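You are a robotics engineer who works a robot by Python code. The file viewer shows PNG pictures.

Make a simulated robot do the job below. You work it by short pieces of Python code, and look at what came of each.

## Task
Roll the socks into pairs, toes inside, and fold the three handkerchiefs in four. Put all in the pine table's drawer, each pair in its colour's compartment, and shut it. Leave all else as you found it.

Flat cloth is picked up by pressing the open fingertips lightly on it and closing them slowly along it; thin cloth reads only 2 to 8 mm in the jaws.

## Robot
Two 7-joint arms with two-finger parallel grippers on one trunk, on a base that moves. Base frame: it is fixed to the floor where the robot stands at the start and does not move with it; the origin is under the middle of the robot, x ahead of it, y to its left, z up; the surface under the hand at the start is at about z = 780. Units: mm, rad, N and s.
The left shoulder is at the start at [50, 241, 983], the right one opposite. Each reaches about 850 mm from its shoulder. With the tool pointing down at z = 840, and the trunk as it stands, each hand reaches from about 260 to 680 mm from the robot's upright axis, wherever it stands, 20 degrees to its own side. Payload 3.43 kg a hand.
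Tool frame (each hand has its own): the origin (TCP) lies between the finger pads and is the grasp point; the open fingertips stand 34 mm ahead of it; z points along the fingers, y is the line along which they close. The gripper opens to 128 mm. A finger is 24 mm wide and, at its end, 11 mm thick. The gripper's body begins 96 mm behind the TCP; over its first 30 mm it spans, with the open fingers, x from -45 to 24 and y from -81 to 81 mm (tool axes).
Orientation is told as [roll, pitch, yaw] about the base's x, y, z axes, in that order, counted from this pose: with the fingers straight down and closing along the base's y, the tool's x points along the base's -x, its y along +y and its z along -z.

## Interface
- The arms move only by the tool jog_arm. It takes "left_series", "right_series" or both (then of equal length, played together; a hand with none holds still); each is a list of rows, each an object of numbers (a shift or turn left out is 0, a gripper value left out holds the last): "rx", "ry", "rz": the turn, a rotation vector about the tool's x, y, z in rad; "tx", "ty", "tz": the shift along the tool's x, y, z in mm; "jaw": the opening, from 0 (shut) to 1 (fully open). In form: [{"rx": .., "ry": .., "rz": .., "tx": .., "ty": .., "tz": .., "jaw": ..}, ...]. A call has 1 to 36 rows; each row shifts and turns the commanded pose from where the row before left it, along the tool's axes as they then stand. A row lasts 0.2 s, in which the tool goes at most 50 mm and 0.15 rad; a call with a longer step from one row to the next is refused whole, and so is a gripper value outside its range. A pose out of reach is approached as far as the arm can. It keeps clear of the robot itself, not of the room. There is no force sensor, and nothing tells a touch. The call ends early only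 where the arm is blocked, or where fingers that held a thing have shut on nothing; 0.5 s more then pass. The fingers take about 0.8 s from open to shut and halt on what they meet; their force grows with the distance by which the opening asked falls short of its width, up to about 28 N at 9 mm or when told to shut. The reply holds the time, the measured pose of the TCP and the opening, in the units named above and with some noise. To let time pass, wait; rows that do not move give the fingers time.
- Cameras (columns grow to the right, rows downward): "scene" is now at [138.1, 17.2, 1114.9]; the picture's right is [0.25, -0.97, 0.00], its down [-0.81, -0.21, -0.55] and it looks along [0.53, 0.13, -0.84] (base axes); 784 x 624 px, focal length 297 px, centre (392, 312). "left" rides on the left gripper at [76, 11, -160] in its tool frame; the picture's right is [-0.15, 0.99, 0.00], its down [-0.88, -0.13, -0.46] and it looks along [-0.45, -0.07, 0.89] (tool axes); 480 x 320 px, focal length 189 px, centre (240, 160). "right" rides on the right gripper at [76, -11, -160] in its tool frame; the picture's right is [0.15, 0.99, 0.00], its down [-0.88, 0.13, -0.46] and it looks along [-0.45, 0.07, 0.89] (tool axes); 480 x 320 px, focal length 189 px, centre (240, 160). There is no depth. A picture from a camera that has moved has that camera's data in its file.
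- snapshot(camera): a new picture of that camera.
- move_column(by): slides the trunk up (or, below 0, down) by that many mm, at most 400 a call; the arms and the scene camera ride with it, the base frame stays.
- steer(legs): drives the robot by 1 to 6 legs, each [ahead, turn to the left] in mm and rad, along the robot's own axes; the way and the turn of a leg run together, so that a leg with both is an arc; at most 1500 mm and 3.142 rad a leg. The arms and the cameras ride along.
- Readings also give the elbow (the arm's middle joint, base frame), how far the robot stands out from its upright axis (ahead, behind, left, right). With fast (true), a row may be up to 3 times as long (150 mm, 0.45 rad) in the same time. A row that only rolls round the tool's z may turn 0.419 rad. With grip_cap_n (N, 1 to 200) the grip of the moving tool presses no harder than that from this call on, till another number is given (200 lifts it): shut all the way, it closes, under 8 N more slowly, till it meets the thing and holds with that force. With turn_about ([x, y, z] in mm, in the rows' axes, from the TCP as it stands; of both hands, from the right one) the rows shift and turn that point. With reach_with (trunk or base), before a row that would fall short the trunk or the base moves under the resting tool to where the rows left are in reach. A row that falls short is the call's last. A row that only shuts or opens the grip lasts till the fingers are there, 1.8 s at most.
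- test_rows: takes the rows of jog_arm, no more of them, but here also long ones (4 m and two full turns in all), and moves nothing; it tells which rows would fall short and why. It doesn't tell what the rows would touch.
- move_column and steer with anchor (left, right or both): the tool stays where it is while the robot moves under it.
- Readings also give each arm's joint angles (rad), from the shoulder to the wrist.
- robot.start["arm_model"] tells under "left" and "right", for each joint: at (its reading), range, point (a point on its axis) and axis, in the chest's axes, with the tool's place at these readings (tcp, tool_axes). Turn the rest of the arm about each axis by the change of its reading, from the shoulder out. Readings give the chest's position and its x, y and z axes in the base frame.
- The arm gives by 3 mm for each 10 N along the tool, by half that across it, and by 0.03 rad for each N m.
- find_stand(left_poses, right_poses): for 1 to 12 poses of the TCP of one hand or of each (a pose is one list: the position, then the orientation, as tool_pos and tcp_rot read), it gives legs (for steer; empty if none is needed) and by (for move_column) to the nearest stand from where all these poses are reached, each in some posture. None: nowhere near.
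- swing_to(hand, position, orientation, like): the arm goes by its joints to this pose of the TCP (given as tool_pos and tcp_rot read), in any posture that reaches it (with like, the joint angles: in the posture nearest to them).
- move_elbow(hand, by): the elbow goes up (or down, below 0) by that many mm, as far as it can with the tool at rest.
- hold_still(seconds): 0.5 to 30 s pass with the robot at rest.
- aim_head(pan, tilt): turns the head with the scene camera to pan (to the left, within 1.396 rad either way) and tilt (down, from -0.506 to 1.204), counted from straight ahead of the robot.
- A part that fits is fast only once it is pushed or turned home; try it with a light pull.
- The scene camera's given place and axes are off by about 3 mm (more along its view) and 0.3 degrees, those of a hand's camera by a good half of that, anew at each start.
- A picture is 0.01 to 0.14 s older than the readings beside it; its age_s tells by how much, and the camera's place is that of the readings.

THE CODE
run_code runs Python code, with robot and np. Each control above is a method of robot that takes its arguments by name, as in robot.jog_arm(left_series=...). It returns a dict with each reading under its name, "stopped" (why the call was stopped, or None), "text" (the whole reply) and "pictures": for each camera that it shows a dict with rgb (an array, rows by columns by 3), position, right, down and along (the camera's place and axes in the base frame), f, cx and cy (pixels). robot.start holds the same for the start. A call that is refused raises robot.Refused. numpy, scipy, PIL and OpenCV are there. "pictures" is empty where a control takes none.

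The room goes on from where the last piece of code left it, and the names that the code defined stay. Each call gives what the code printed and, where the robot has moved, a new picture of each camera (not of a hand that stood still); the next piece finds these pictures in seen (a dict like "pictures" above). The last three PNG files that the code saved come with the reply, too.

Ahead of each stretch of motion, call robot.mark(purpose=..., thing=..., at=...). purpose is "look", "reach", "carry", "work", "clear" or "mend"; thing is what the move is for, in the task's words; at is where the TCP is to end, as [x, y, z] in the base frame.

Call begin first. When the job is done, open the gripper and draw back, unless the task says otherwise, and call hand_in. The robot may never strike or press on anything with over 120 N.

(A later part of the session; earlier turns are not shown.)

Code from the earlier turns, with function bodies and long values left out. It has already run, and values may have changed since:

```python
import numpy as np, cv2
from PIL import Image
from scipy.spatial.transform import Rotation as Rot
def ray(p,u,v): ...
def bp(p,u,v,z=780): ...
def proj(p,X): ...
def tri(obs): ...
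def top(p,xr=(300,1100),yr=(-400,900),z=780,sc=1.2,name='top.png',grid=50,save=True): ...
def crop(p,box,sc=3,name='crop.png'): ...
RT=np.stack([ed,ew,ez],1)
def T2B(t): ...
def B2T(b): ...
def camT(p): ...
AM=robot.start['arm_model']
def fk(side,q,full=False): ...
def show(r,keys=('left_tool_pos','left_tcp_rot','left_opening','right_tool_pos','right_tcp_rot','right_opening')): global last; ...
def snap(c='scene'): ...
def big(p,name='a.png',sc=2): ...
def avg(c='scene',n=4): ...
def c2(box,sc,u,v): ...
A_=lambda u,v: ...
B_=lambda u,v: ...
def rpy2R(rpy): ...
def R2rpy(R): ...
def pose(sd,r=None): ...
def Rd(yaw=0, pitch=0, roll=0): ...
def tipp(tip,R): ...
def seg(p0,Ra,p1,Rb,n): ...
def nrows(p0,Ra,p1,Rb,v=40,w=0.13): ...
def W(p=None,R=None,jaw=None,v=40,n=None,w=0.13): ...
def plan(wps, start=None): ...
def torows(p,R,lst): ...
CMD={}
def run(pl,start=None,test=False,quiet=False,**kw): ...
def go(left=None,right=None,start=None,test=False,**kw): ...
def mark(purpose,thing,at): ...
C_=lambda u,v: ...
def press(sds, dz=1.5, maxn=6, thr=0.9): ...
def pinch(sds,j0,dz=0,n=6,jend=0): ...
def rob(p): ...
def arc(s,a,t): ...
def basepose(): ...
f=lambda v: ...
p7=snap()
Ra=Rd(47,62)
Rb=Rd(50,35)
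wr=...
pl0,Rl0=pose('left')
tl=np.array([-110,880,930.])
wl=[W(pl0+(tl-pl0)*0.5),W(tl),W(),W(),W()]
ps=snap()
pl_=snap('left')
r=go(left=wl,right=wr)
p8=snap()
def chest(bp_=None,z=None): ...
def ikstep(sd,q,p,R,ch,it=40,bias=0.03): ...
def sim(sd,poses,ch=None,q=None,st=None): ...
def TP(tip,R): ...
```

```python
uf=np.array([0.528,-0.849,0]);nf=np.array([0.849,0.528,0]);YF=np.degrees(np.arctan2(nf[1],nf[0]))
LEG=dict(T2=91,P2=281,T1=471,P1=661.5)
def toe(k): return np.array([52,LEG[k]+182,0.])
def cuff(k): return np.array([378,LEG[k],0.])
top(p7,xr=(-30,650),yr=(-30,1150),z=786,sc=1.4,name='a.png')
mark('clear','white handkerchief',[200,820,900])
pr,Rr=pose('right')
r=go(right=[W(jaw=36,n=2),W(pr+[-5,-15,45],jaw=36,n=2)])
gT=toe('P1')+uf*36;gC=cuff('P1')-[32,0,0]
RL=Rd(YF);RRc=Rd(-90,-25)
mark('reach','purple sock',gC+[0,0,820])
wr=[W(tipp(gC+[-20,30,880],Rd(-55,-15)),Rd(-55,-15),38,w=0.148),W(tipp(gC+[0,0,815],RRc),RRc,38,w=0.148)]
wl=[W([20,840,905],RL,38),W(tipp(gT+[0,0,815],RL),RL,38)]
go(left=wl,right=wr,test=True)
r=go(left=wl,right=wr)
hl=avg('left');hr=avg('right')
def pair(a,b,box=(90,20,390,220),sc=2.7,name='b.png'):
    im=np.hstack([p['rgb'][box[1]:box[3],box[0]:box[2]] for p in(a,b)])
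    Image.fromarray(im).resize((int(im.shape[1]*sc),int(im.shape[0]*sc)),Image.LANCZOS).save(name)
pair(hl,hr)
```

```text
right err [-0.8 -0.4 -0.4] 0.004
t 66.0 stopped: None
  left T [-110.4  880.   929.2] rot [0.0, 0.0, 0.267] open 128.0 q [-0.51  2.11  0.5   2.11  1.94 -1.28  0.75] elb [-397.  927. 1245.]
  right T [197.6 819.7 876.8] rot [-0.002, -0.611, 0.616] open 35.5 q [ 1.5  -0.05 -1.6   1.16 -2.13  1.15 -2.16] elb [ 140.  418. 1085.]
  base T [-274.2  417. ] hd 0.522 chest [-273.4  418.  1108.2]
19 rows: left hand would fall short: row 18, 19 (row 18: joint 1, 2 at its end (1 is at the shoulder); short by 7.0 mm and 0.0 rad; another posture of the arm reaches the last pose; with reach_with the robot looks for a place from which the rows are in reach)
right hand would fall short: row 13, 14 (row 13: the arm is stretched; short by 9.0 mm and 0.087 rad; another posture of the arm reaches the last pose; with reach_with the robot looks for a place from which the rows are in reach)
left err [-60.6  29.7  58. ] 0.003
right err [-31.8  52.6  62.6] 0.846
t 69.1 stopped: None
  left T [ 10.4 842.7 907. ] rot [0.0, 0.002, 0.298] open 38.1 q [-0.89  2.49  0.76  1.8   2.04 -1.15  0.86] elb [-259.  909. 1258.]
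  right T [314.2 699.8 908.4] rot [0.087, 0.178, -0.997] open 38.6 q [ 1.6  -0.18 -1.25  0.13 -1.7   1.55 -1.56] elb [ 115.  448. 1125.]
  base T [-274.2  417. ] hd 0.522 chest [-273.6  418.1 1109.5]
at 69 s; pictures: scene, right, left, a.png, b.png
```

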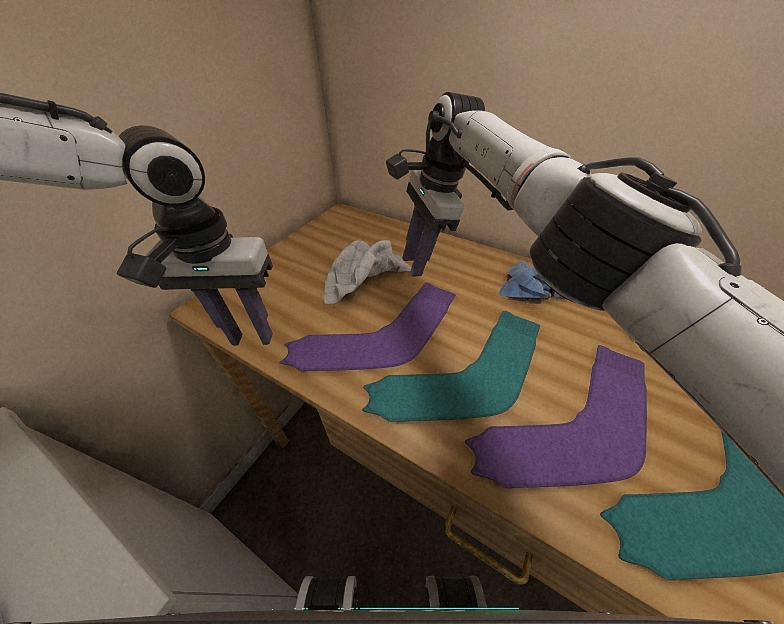

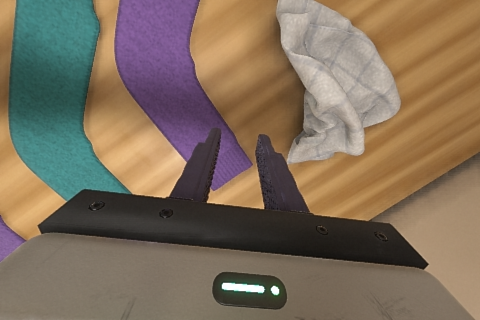

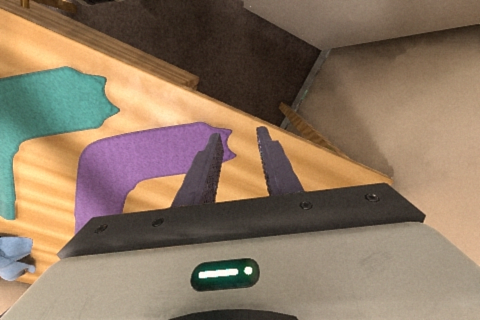

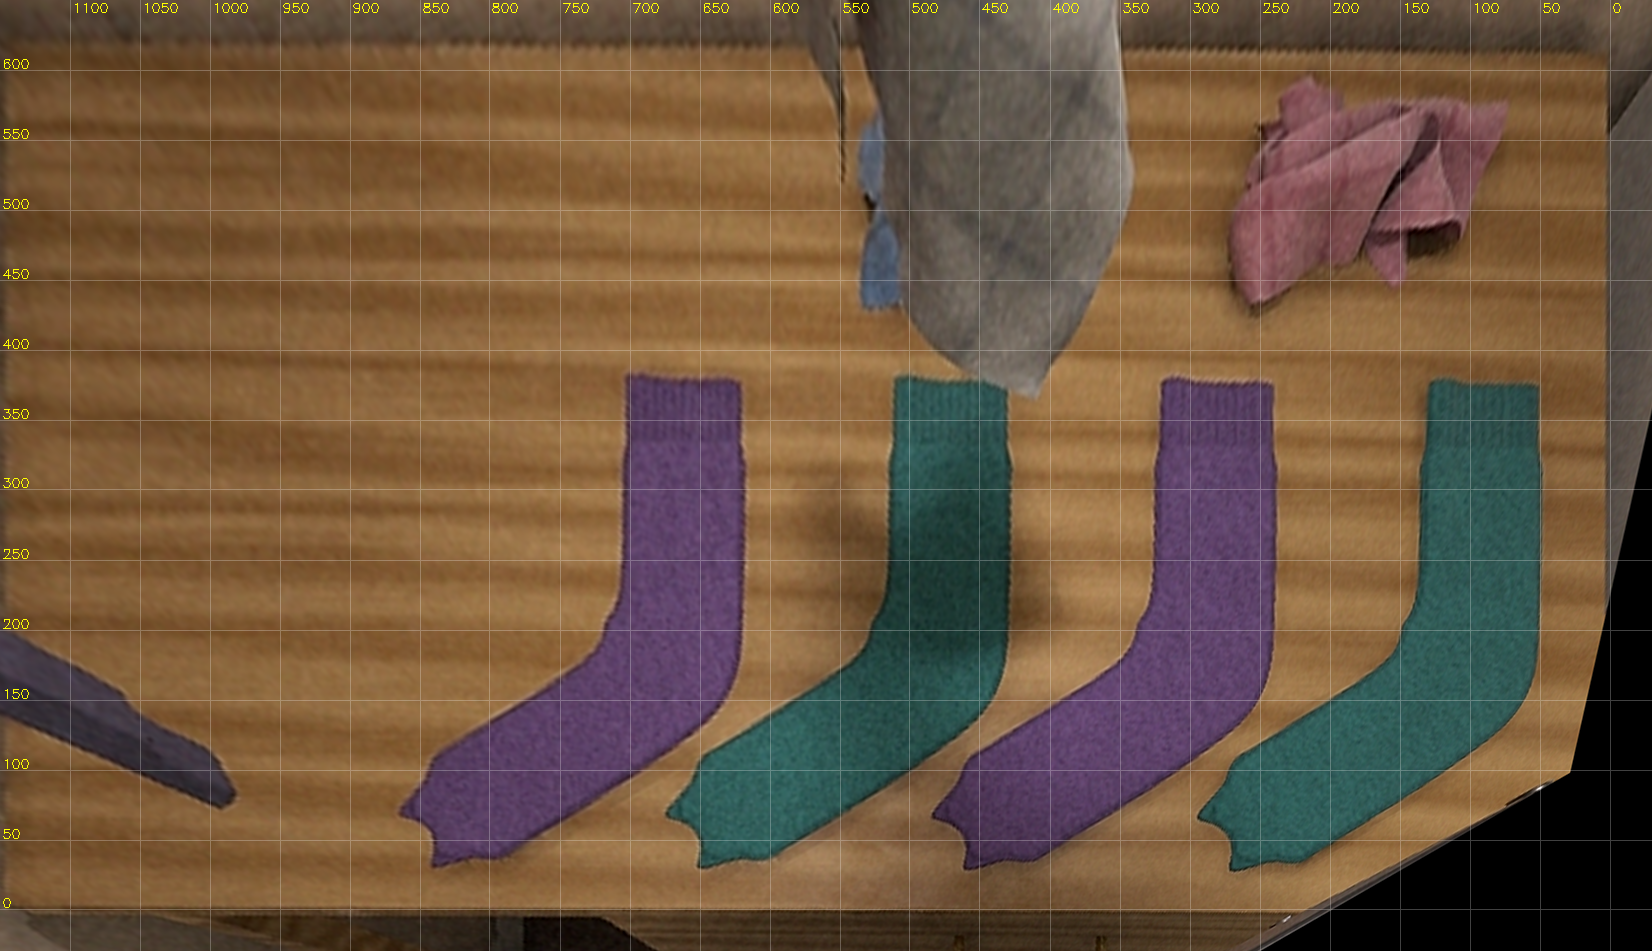

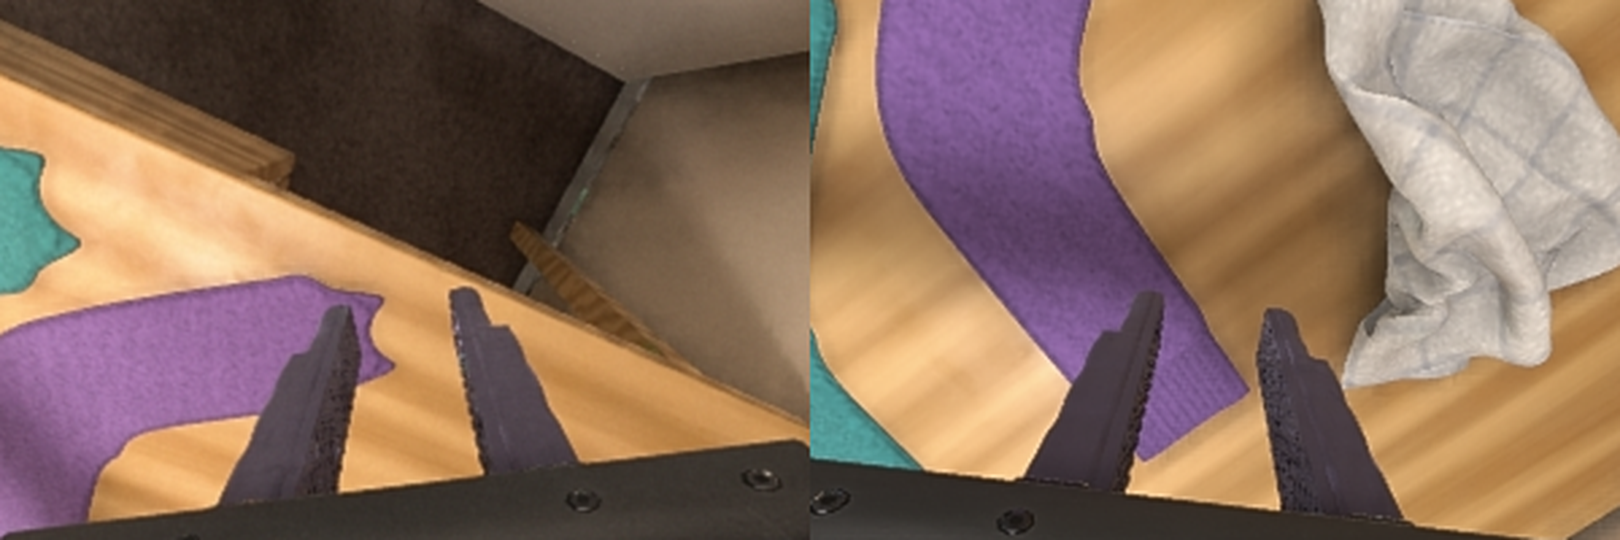

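```python
ch=chest()
pt=tipp(gT+[0,0,870],RL)
q0=np.array(last['left_joint angles'])
for seed in ([1.5,1.0,-1.5,1.7,1.5,-1.5,1.0],[1.9,1.0,-2.0,1.7,1.7,-1.3,1.0]):
    q,e,a,el=ikstep('left',seed,pt,RL,ch,it=100);print(q.round(2),e,a,el.round())
    for t in np.linspace(0,1,7):
        pos,Rq,pts,axs=fk('left',q0+(q-q0)*t,True);print('   ',(ch[0]+ch[1]@pos).round(),(ch[0]+ch[1]@pts[3]).round())
_=sim('left',[TP(gT+[0,0,786],RL),TP([60,420,960],RL),TP([71,432,790],RL),TP([71,243,786],RL),TP([71,243,786],Rd(YF,0,-0))],q=q,st=(pt,RL))
```

```text
[ 1.58  0.63 -1.49  1.61  1.58 -1.66  1.01] 0.0023453489572003235 8.788960079664217e-06 [-206.  927. 1114.]
    [ 10. 843. 907.] [-259.  909. 1258.]
    [ -84. 1000.  962.] [-388.  919. 1263.]
    [-168. 1049.  939.] [-476.  922. 1199.]
    [-162. 1020.  873.] [-487.  931. 1106.]
    [-79. 946. 838.] [-420.  947. 1039.]
    [ 11. 863. 855.] [-309.  952. 1041.]
    [ 71. 813. 904.] [-206.  927. 1114.]
[ 1.88  0.6  -1.91  1.61  1.83 -1.4   0.98] 0.015632912478272788 3.5035707093305266e-05 [-207.  917. 1185.]
    [ 10. 843. 907.] [-259.  909. 1258.]
    [ -88. 1003.  962.] [-396.  917. 1266.]
    [-164. 1043.  929.] [-484.  919. 1195.]
    [-132.  997.  863.] [-484.  932. 1100.]
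    [-38. 904. 841.] [-403.  952. 1049.]
    [ 36. 821. 861.] [-290.  955. 1081.]
    [ 71. 813. 904.] [-207.  917. 1185.]
   [ 71. 813. 820.] q [ 1.73  0.58 -1.96  1.6   1.7  -1.27  1.  ] bad 0.0 elb [-196.  919. 1144.]
   [ 60. 420. 994.] q [ 2.02 -0.28 -1.56  1.43  2.01 -1.52  1.74] bad 0.0 elb [ -70.  691. 1237.]
   [ 71. 432. 824.] q [ 1.72 -0.32 -1.85  1.48  1.75 -1.27  1.78] bad 0.0 elb [ -45.  695. 1146.]
   [ 71. 243. 820.] q [ 1.19 -0.4  -1.46  1.05  1.15 -1.73  1.89] bad 266.2 elb [ -57.  660. 1008.]
   [ 71. 243. 820.] q [ 1.19 -0.4  -1.46  1.05  1.15 -1.73  1.89] bad 266.2 elb [ -57.  660. 1008.]
at 69 s; pictures: none, as the robot has not moved
```

```python
pt=tipp(gT+[0,-10,880],RL)
q,e,a,el=ikstep('left',[1.7,0.6,-1.7,1.6,1.7,-1.5,1.0],pt,RL,ch,it=100)
body=np.array([[x,y,z] for x,y,z in [(12,30,34),(-12,-30,34),(-45,85,-96),(-45,-85,-96),(24,85,-96),(24,-85,-96),(-45,85,-150),(-45,-85,-150),(100,11,-160),(0,0,-236)]],float)
mx=[];mz=[]
for t in np.linspace(0,1,21):
    pos,Rq=fk('left',q0+(q-q0)*t);X=ch[0]+(ch[1]@(pos+body@Rq.T).T).T;mx.append(X[:,1].max());mz.append(X[:,2].min())
print(max(mx),min(mz))
def swing(sd,p,R,like=None):
    r=robot.swing_to(hand=sd,position=[float(x) for x in T2B(p)],orientation=[float(x) for x in R2rpy(RT@R)],**({'like':[float(x) for x in like]} if like is not None else {}))
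    show(r);CMD[sd]=(np.array(p),R);return r
if max(mx)<1135:
    r=swing('left',pt,RL,q)
```

```text
1111.9769255147366 808.3062154242471
t 74.7 stopped: None
  left T [ 71.3 803.4 913.8] rot [0.002, 0.0, 0.298] open 38.1 q [ 1.71  0.61 -1.63  1.62  1.68 -1.58  1.03] elb [-204.  924. 1144.]
  right T [314.1 699.7 908.7] rot [0.087, 0.176, -0.995] open 38.6 q [ 1.6  -0.18 -1.24  0.13 -1.72  1.56 -1.56] elb [ 114.  449. 1124.]
  base T [-274.2  417. ] hd 0.522 chest [-273.4  418.  1108.3]
at 75 s; pictures: scene, left
```

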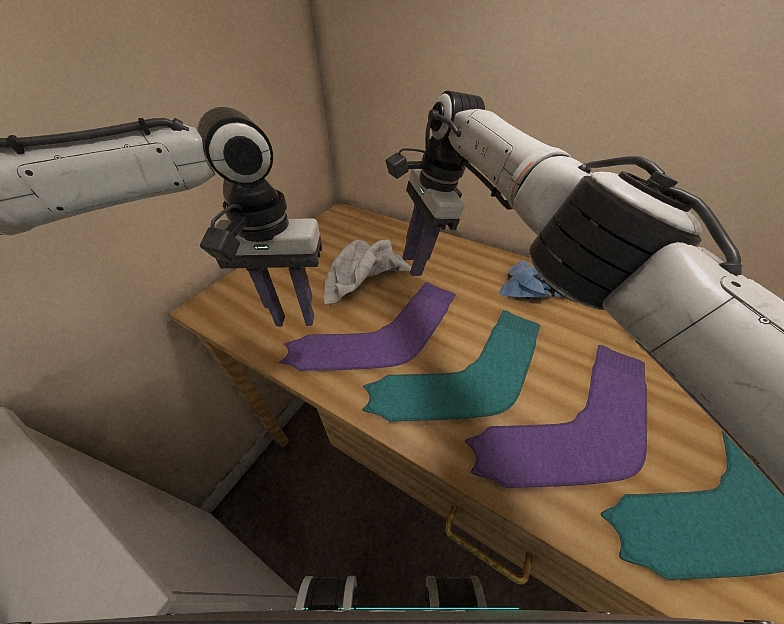

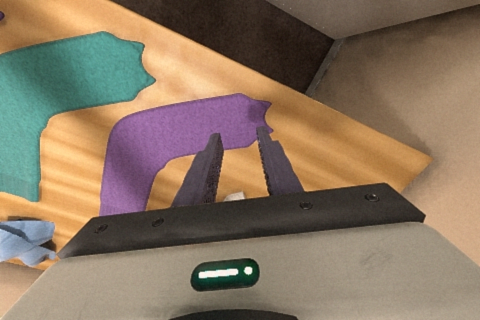

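```python
def Ru(u,tilt=0,lean=0,sd='right'):
    # closing along u (deg, rolling direction); tilt>0: fingers point along u (body behind); lean>0: fingers point to the left of u
    if sd=='right': return Rd(u-90,-lean,tilt)
    return Rd(u+90,lean,-tilt)
UF=YF-90
print(Ru(UF,30)[:,2],Ru(UF,30,sd='left')[:,2],Ru(0,0,20)[:,2],Ru(0,0,20,'left')[:,2])
def feas(sd,p,R,ch,seed):
    best=None
    for dq in (0,0.4,-0.4):
      for q7 in (seed[6],):
        s_=np.array(seed,float);s_[0]+=dq;s_[2]-=dq
        q,e,a,el=ikstep(sd,s_,p,R,ch,it=120)
        rg=np.array(AM[sd]['range']);m=np.min(np.minimum(q-rg[:,0],rg[:,1]-q)-[0,0,0,0.3,0,0,0])
        sc=m-e/10-a*10
        if best is None or sc>best[0]: best=(sc,q)
    return best
SR=[1.5,0.8,-1.5,1.5,-1.6,1.5,0];SL=[1.6,0.6,-1.6,1.6,1.6,-1.5,1.0]
tests=[('left',[71,432,790],Ru(UF,0,0,'left')),('left',[22,345,950],Ru(UF,20,0,'left')),('left',[71,243,786],Ru(UF,0,0,'left')),('left',[71,243,786],Ru(UF,0,0,'left')@Rot.from_euler('z',0).as_matrix()),
('right',[346,281,786],Ru(0)),('right',[346,91,786],Ru(0)),('right',[346,471,790],Ru(0,0,15)),
('right',[60,450,786],Ru(UF)),('right',[60,640,786],Ru(UF)),('right',[110,370,800],Ru(UF,-40)),('right',[110,370,800],Ru(UF,25)),('right',[165,281,800],Ru(0,20)),('right',[330,281,800],Ru(0,-15)),('right',[330,471,800],Ru(0,0,15)),
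('left',[60,640,786],Ru(UF,25,0,'left')),('left',[130,520,786],Ru(UF,-40,0,'left')),('left',[130,330,786],Ru(UF,-30,0,'left')),('left',[330,471,800],Ru(0,-10,0,'left'))]
for st in [(-225,430,0),(-225,430,0.15),(-235,430,0.28)]:
    ch=chest(st,1100);print(st,[round(float(feas(sd,*TP(t,R),ch,SR if sd=='right' else SL)[0]),2) for sd,t,R in tests])
```

```text
[ 0.2640548  -0.42458811 -0.8660254 ] [ 0.2640548  -0.42458811 -0.8660254 ] [-8.32667268e-17  3.42020143e-01 -9.39692621e-01] [ 8.32667268e-17  3.42020143e-01 -9.39692621e-01]
(-225, 430, 0) [0.14, -0.01, 0.03, 0.03, 0.63, 0.63, 0.46, 0.17, -2.81, 0.32, 0.18, -0.15, 0.35, 0.51, -5.7, 0.21, -9.0, 0.34]
(-225, 430, 0.15) [0.26, 0.08, -7.16, -7.16, 0.65, 0.65, 0.73, 0.05, 0.11, 0.18, 0.09, -0.28, 0.39, 0.77, -0.29, 0.12, -17.55, -1.26]
(-235, 430, 0.28) [0.35, 0.18, -14.89, -14.89, 0.66, 0.61, 0.78, -0.03, 0.27, 0.1, 0.01, -2.78, 0.42, 0.79, -0.15, -2.02, -26.55, -7.92]
at 75 s; pictures: none, as the robot has not moved
```

```python
_go=go
def go(left=None,right=None,start=None,test=False,force=False,**kw):
    w={k:v for k,v in(('left',left),('right',right)) if v}
    return gopl(plan(w,start),start,test,force,**kw)
def gopl(pl,start=None,test=False,force=False,**kw):
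    r=run(pl,start,True)
    if test: return r
    if 'short' in r['text'] and not force: raise RuntimeError('not in reach')
    return run(pl,start,False,**kw)
RRc=Ru(0,0,25);RL=Ru(UF,0,0,'left')
wr=[W(tipp(gC+[-10,0,835],Rd(-75,-25)),Rd(-75,-25),38),W(tipp(gC+[0,0,800],RRc),RRc,38,v=20),W(tipp(gC+[0,0,790],RRc),v=6)]
wl=[W(tipp(gT+[0,0,835],RL),RL,38),W(tipp(gT+[0,0,798],RL),RL,38),W(tipp(gT+[0,0,786],RL),v=6)]
r=go(left=wl,right=wr)
hl=avg('left');hr=avg('right');pair(hl,hr)
```

```text
10 rows: every row is in reach
left err [-0.1 -0.8  0.5] 0.003
right err [ 0.1 -0.1 -0.3] 0.007
t 77.5 stopped: None
  left T [ 70.9 812.1 820.5] rot [0.002, 0.0, 0.298] open 38.1 q [ 1.56  0.62 -1.71  1.6   1.55 -1.42  1.02] elb [-204.  926. 1102.]
  right T [346.1 647.  820.5] rot [-0.005, 0.441, -1.826] open 37.6 q [ 1.25  0.36 -1.15  0.97 -1.76  1.26 -0.55] elb [ 183.  295. 1022.]
  base T [-274.2  417. ] hd 0.522 chest [-273.4  418.  1108.9]
at 78 s; pictures: scene, right, left, b.png
```

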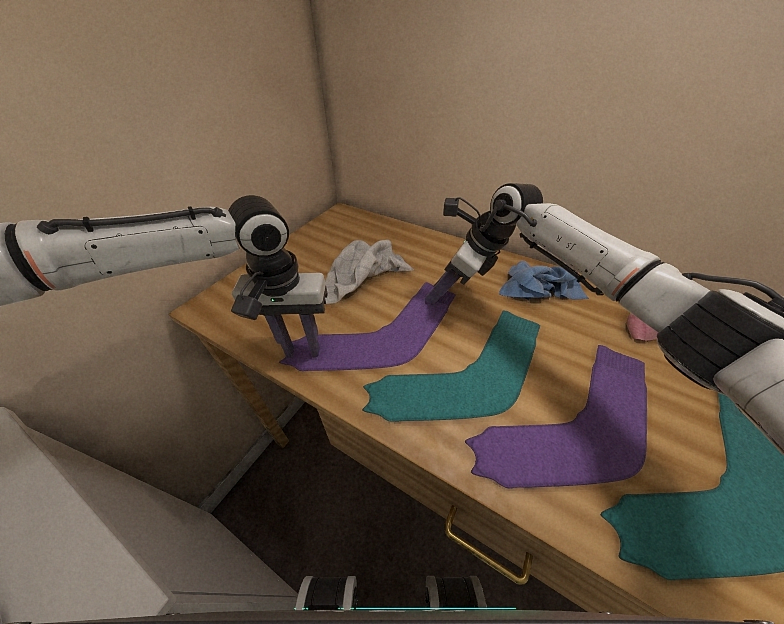

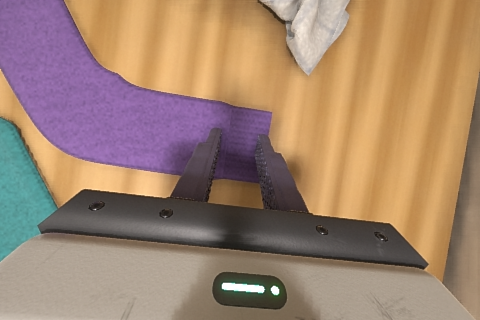

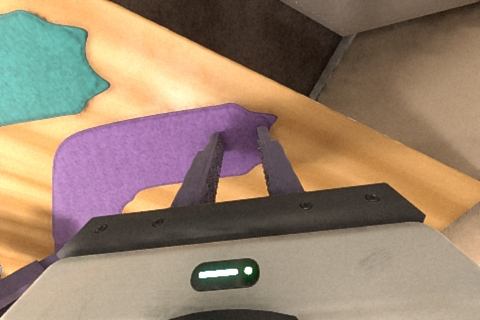

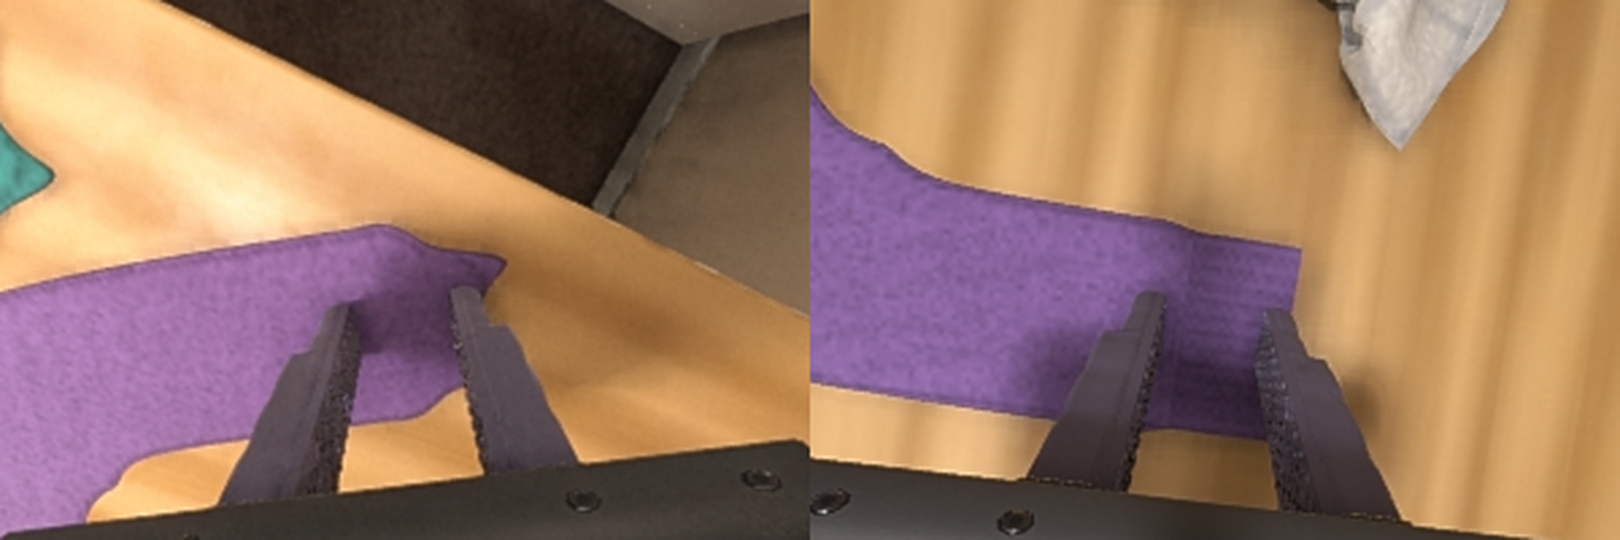

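```python
def press(sds,dz=2,maxn=4,thr=1.5):
    act=list(sds)
    for i in range(maxn):
        pl={sd:[(CMD[sd][0]-[0,0,dz],CMD[sd][1],None)] for sd in act}
        r=run(pl,start=dict(CMD),quiet=True)
        e={sd:(pose(sd)[0]-CMD[sd][0])[2] for sd in act}
        print({sd:(round(float((CMD[sd][0]+34*CMD[sd][1][:,2])[2]),1),round(float(e[sd]),1)) for sd in act})
        act=[sd for sd in act if e[sd]<thr]
        if not act: break
    return r
r=press(['left','right'])
```

```text
{'left': (784.0, 0.5), 'right': (788.0, 0.7)}
{'left': (782.0, 0.9), 'right': (786.0, 2.3)}
{'left': (780.0, 2.3)}
at 79 s; pictures: scene, left
```

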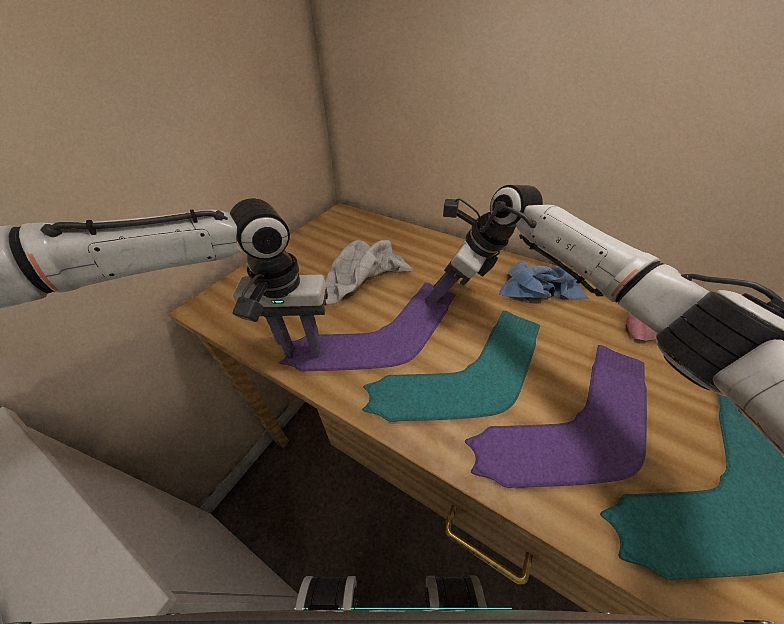

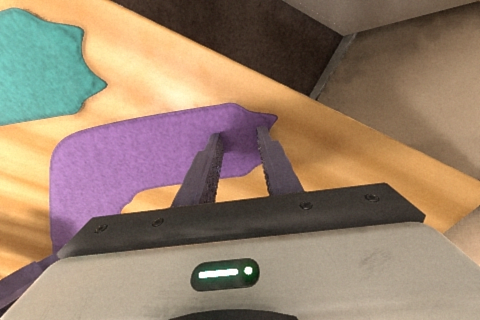

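```python
r=pinch(['left','right'],38,n=4)
hl=avg('left');hr=avg('right');pair(hl,hr)
ps=avg();crop(ps,(250,250,480,390),7,'a.png')
```

```text
left err [ 0.7 -0.6  2.6] 0.009
right err [0.  0.7 2.3] 0.01
t 86.0 stopped: None
  left T [ 71.8 812.3 816.6] rot [-0.005, -0.007, 0.298] open 4.6 q [ 1.54  0.62 -1.71  1.6   1.54 -1.41  1.01] elb [-204.  926. 1099.]
  right T [346.  647.8 819.1] rot [-0.002, 0.445, -1.824] open 4.8 q [ 1.24  0.36 -1.15  0.96 -1.76  1.25 -0.56] elb [ 181.  296. 1021.]
  base T [-274.2  417. ] hd 0.522 chest [-273.9  417.6 1108.9]
at 86 s; pictures: scene, right, left, b.png, a.png
```

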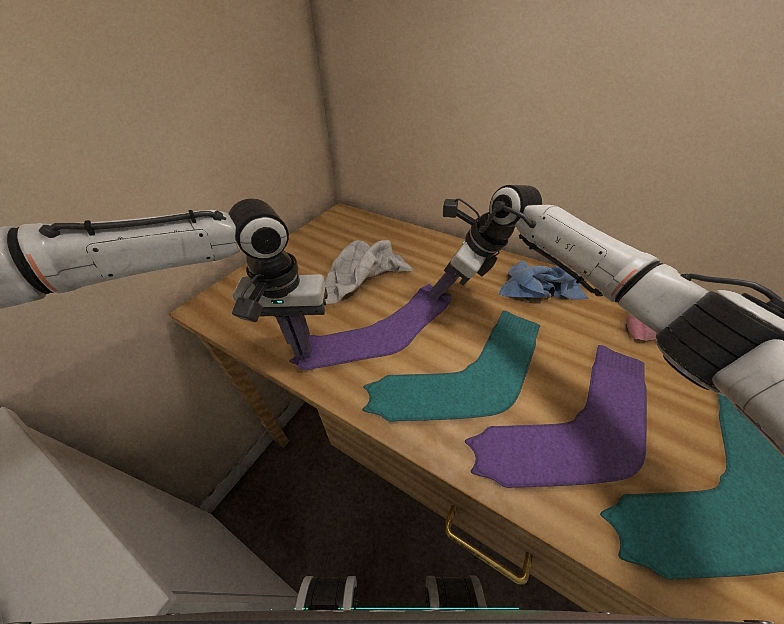

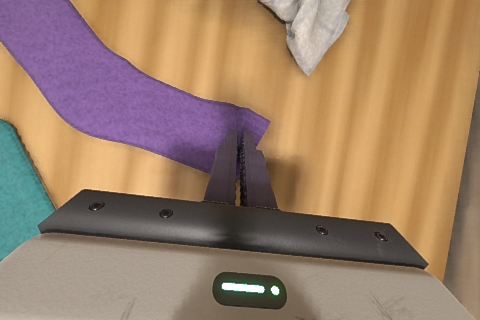

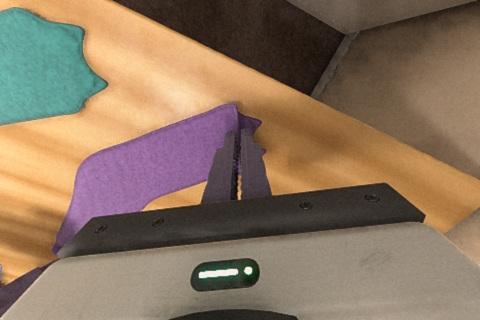

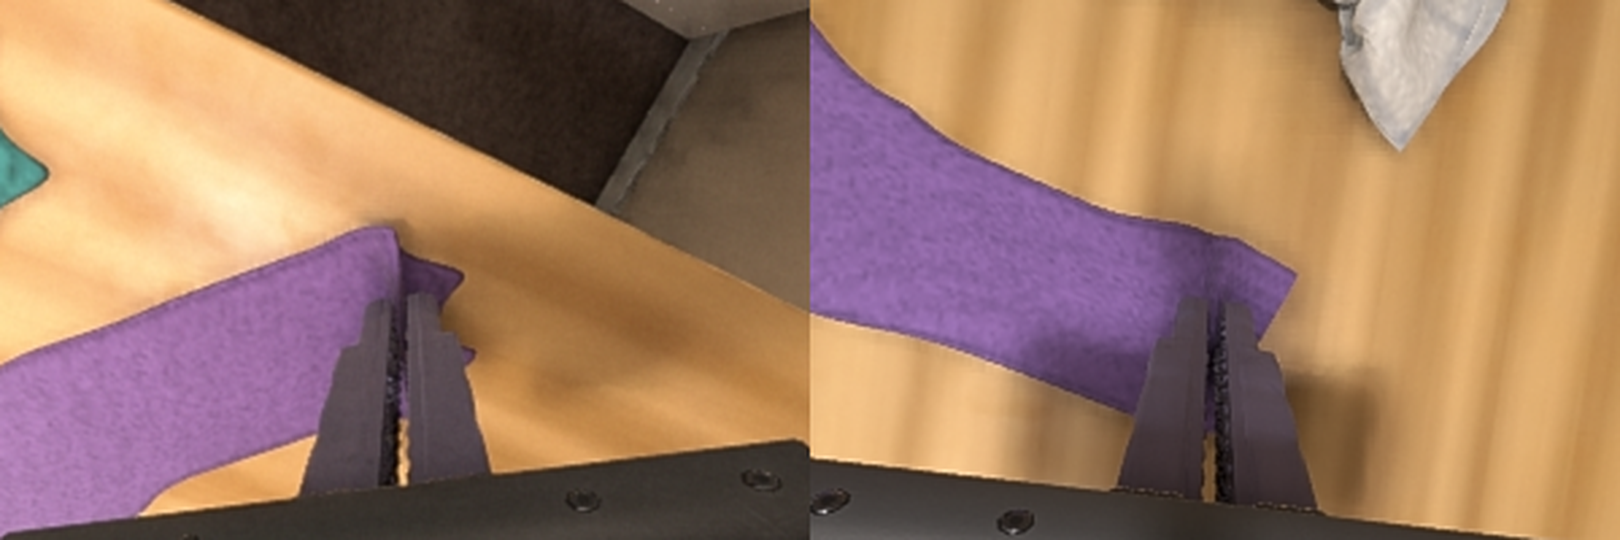

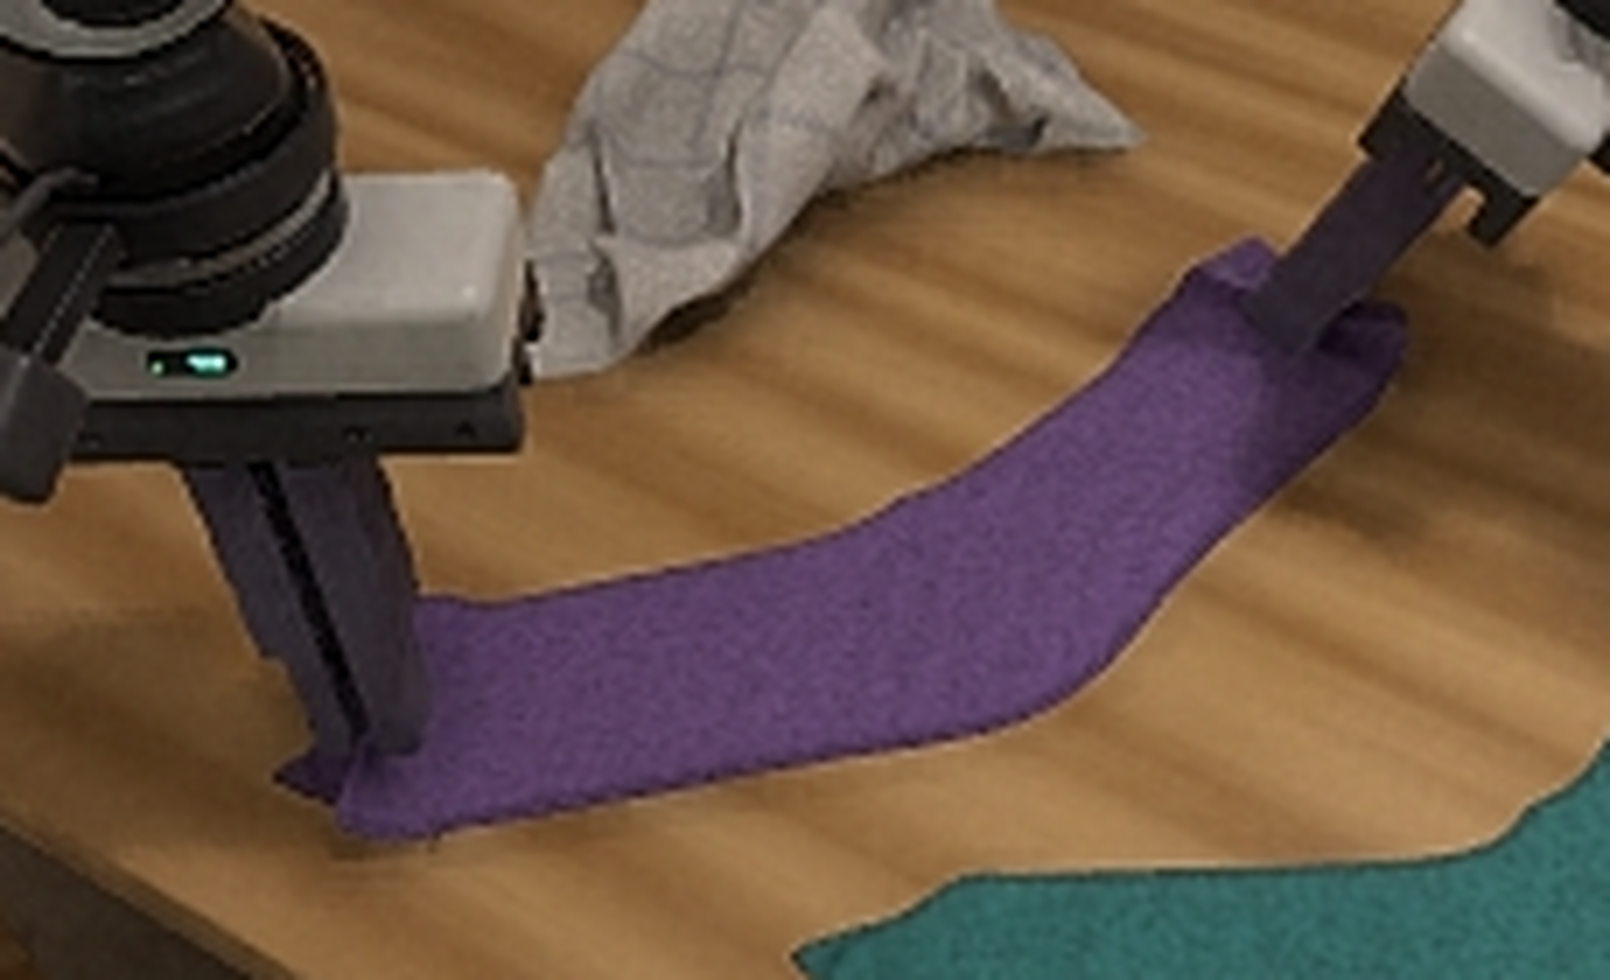

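```python
mark('carry','purple sock',toe('P2')+uf*53+[0,0,820])
sh=np.array([-15,-50,0])
wl=[W(tipp(gT+uf*17+[0,0,820],RL),v=20),W(tipp(gT+uf*17+sh+[0,0,950],RL),v=35)]
wr=[W(tipp(gC+[-17,0,825],RRc),v=20),W(tipp(gC+[-17,0,950]+sh,Ru(0,0,15)),Ru(0,0,15),v=35)]
r=go(left=wl,right=wr,start=dict(CMD))
hl=snap('left');hr=snap('right');pair(hl,hr)
ps=snap();big(ps)
```

```text
8 rows: every row is in reach
left err [0.2 0.  0.5] 0.003
right err [ 0.2 -0.6 -0.2] 0.01
t 88.1 stopped: None
  left T [ 65.2 748.5 984.5] rot [-0.002, 0.0, 0.298] open 4.4 q [ 1.83  0.53 -1.56  1.66  1.81 -1.69  1.18] elb [-187.  906. 1179.]
  right T [314.2 602.1 982.6] rot [-0.005, 0.269, -1.824] open 4.6 q [ 1.54  0.42 -1.14  1.15 -1.68  1.69 -0.35] elb [ 197.  284. 1107.]
  base T [-274.2  417. ] hd 0.522 chest [-273.3  418.1 1108.4]
at 89 s; pictures: scene, right, left, b.png, a.png
```

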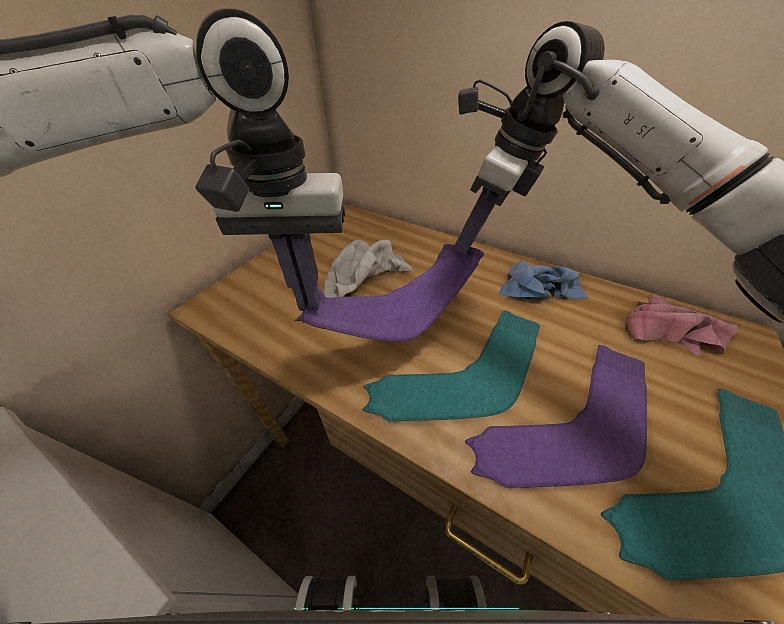

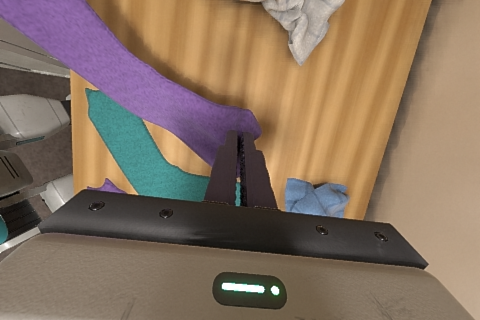

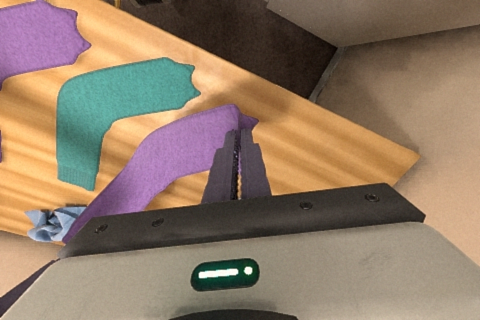

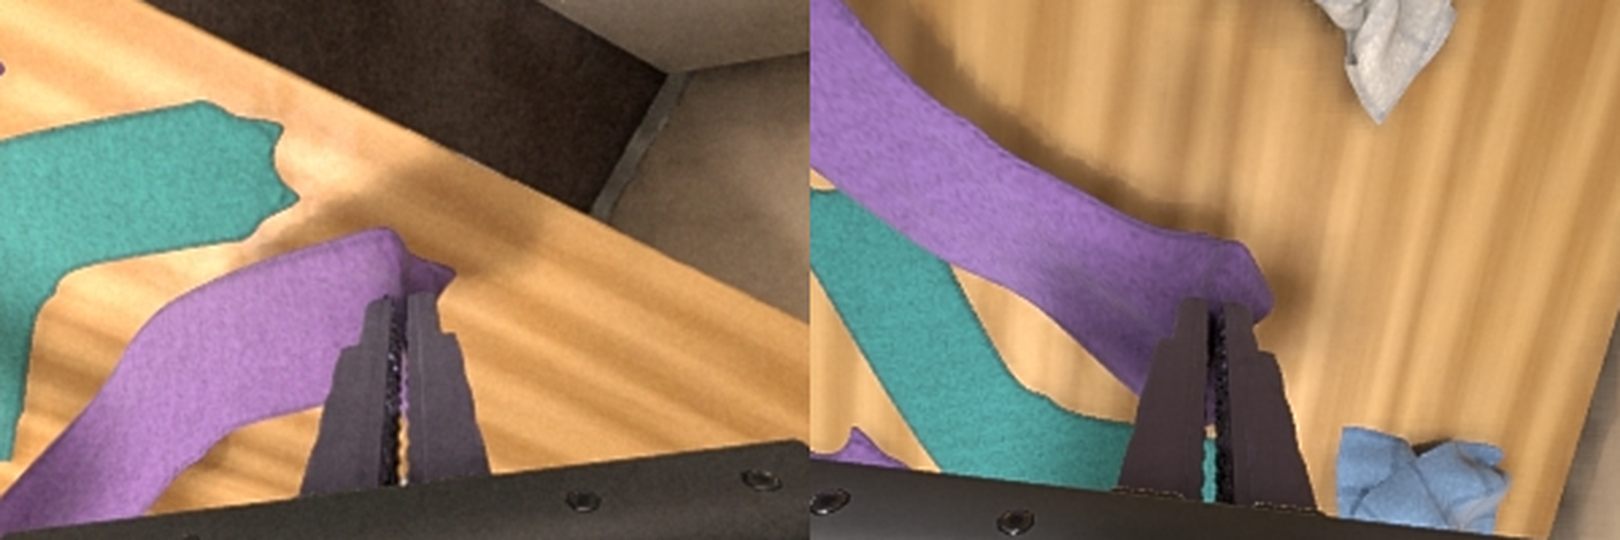

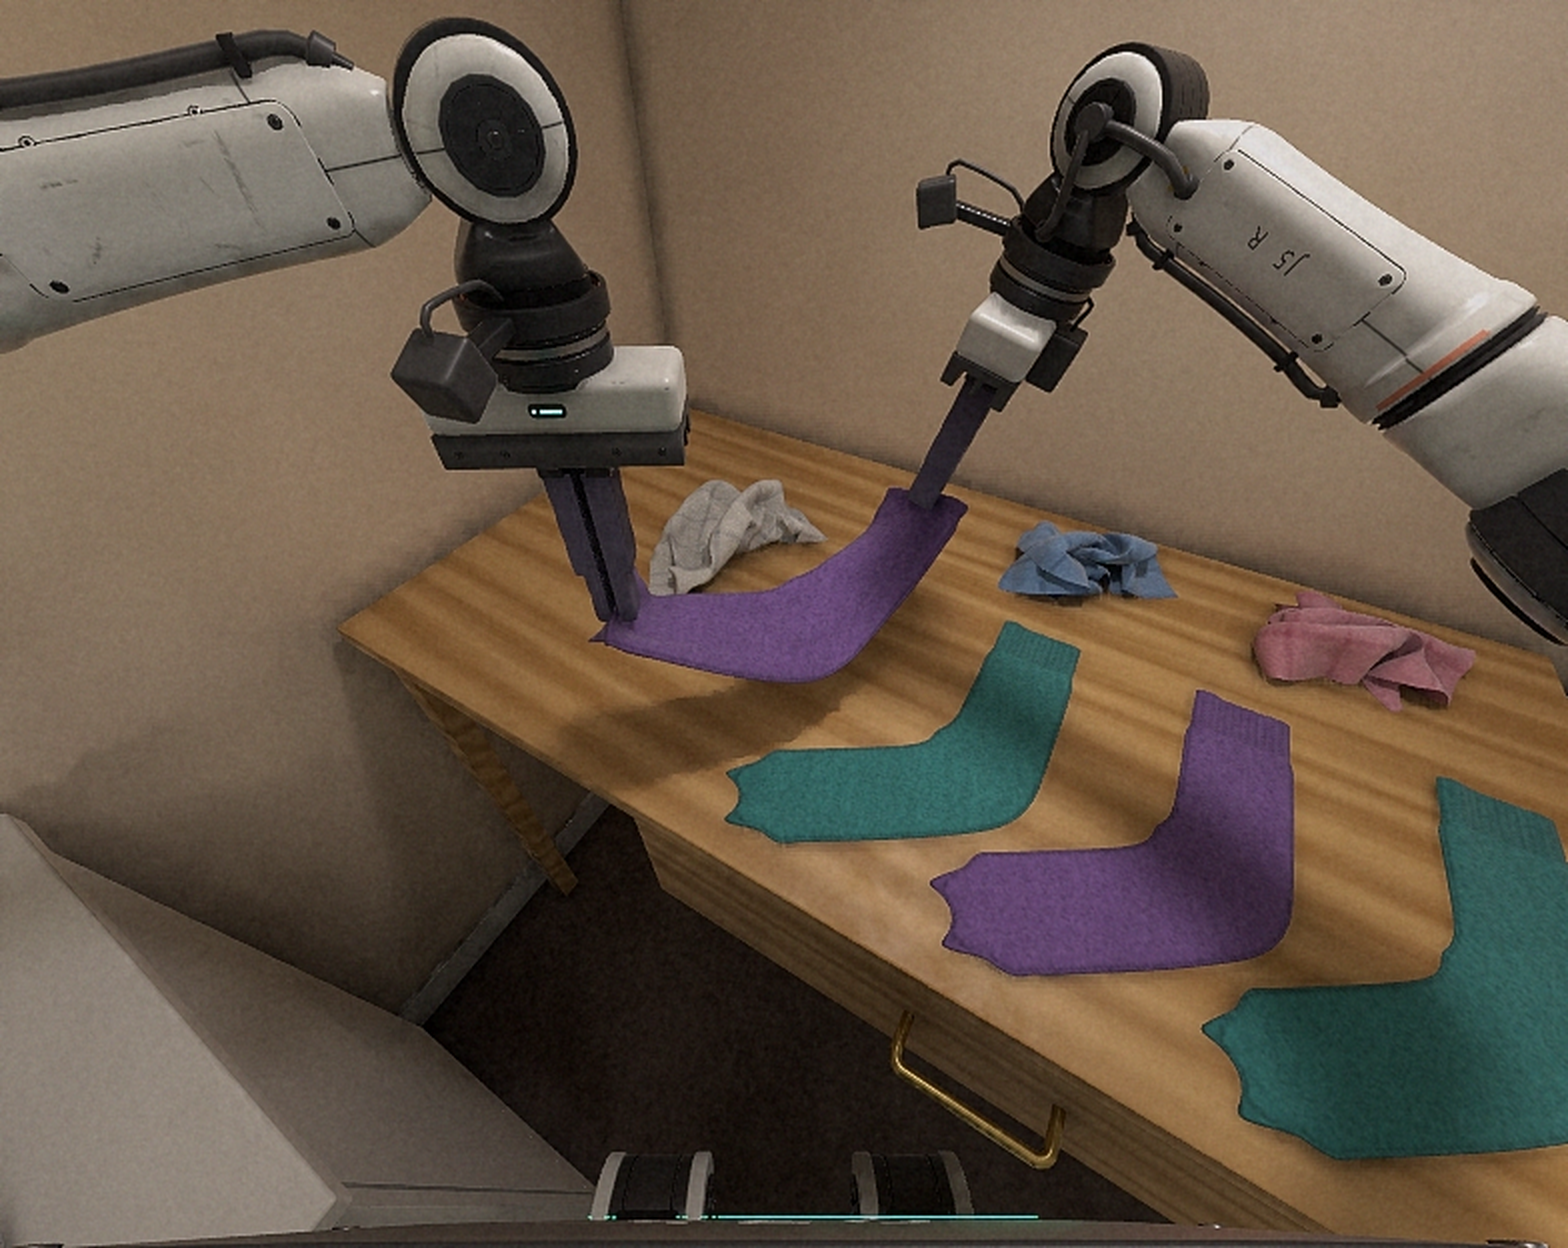

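```python
r=robot.steer(legs=[[42,-0.525]]);show(r)
hd=np.array([-0.485,-0.875,0])
tT=toe('P2')+uf*(36+17+5);tC=cuff('P2')-[32+17-5,0,0]
RRv=Ru(0)
wl=[W(tipp(tT+hd*45+[0,0,905],RL),RL,v=35)]
wr=[W(tipp(tC+hd*45+[0,0,905],RRv),RRv,v=35)]
r=go(left=wl,right=wr)
hl=snap('left');hr=snap('right');pair(hl,hr)
ps=snap();big(ps)
```

```text
t 90.7 stopped: None
  left T [226. 544. 984.] rot [-0.002, 0.002, -0.227] open 4.4 q [ 1.83  0.53 -1.56  1.66  1.81 -1.69  1.18] elb [  87.  808. 1179.]
  right T [368.  292.8 982.6] rot [-0.002, 0.262, -2.356] open 4.4 q [ 1.54  0.42 -1.15  1.15 -1.68  1.69 -0.34] elb [ 107.   77. 1108.]
  base T [-237.4  428.6] hd -0.002 chest [-233.1  428.5 1108.4]
7 rows: every row is in reach
left err [-0.6  0.4  0.2] 0.005
right err [-0.3 -0.2  0.1] 0.004
t 92.6 stopped: None
  left T [ 60.2 374.8 939.2] rot [-0.003, -0.004, 0.302] open 4.4 q [ 1.86  0.07 -1.59  1.9   1.84 -1.48  2.39] elb [ 116.  669. 1197.]
  right T [311.9 241.4 939.1] rot [-0.002, -0.004, -1.827] open 4.4 q [ 1.55  0.52 -1.32  1.34 -1.65  1.8  -0.78] elb [  93.   48. 1108.]
  base T [-237.3  428.6] hd -0.002 chest [-233.1  428.8 1108.4]
at 93 s; pictures: scene, right, left, b.png, a.png
```

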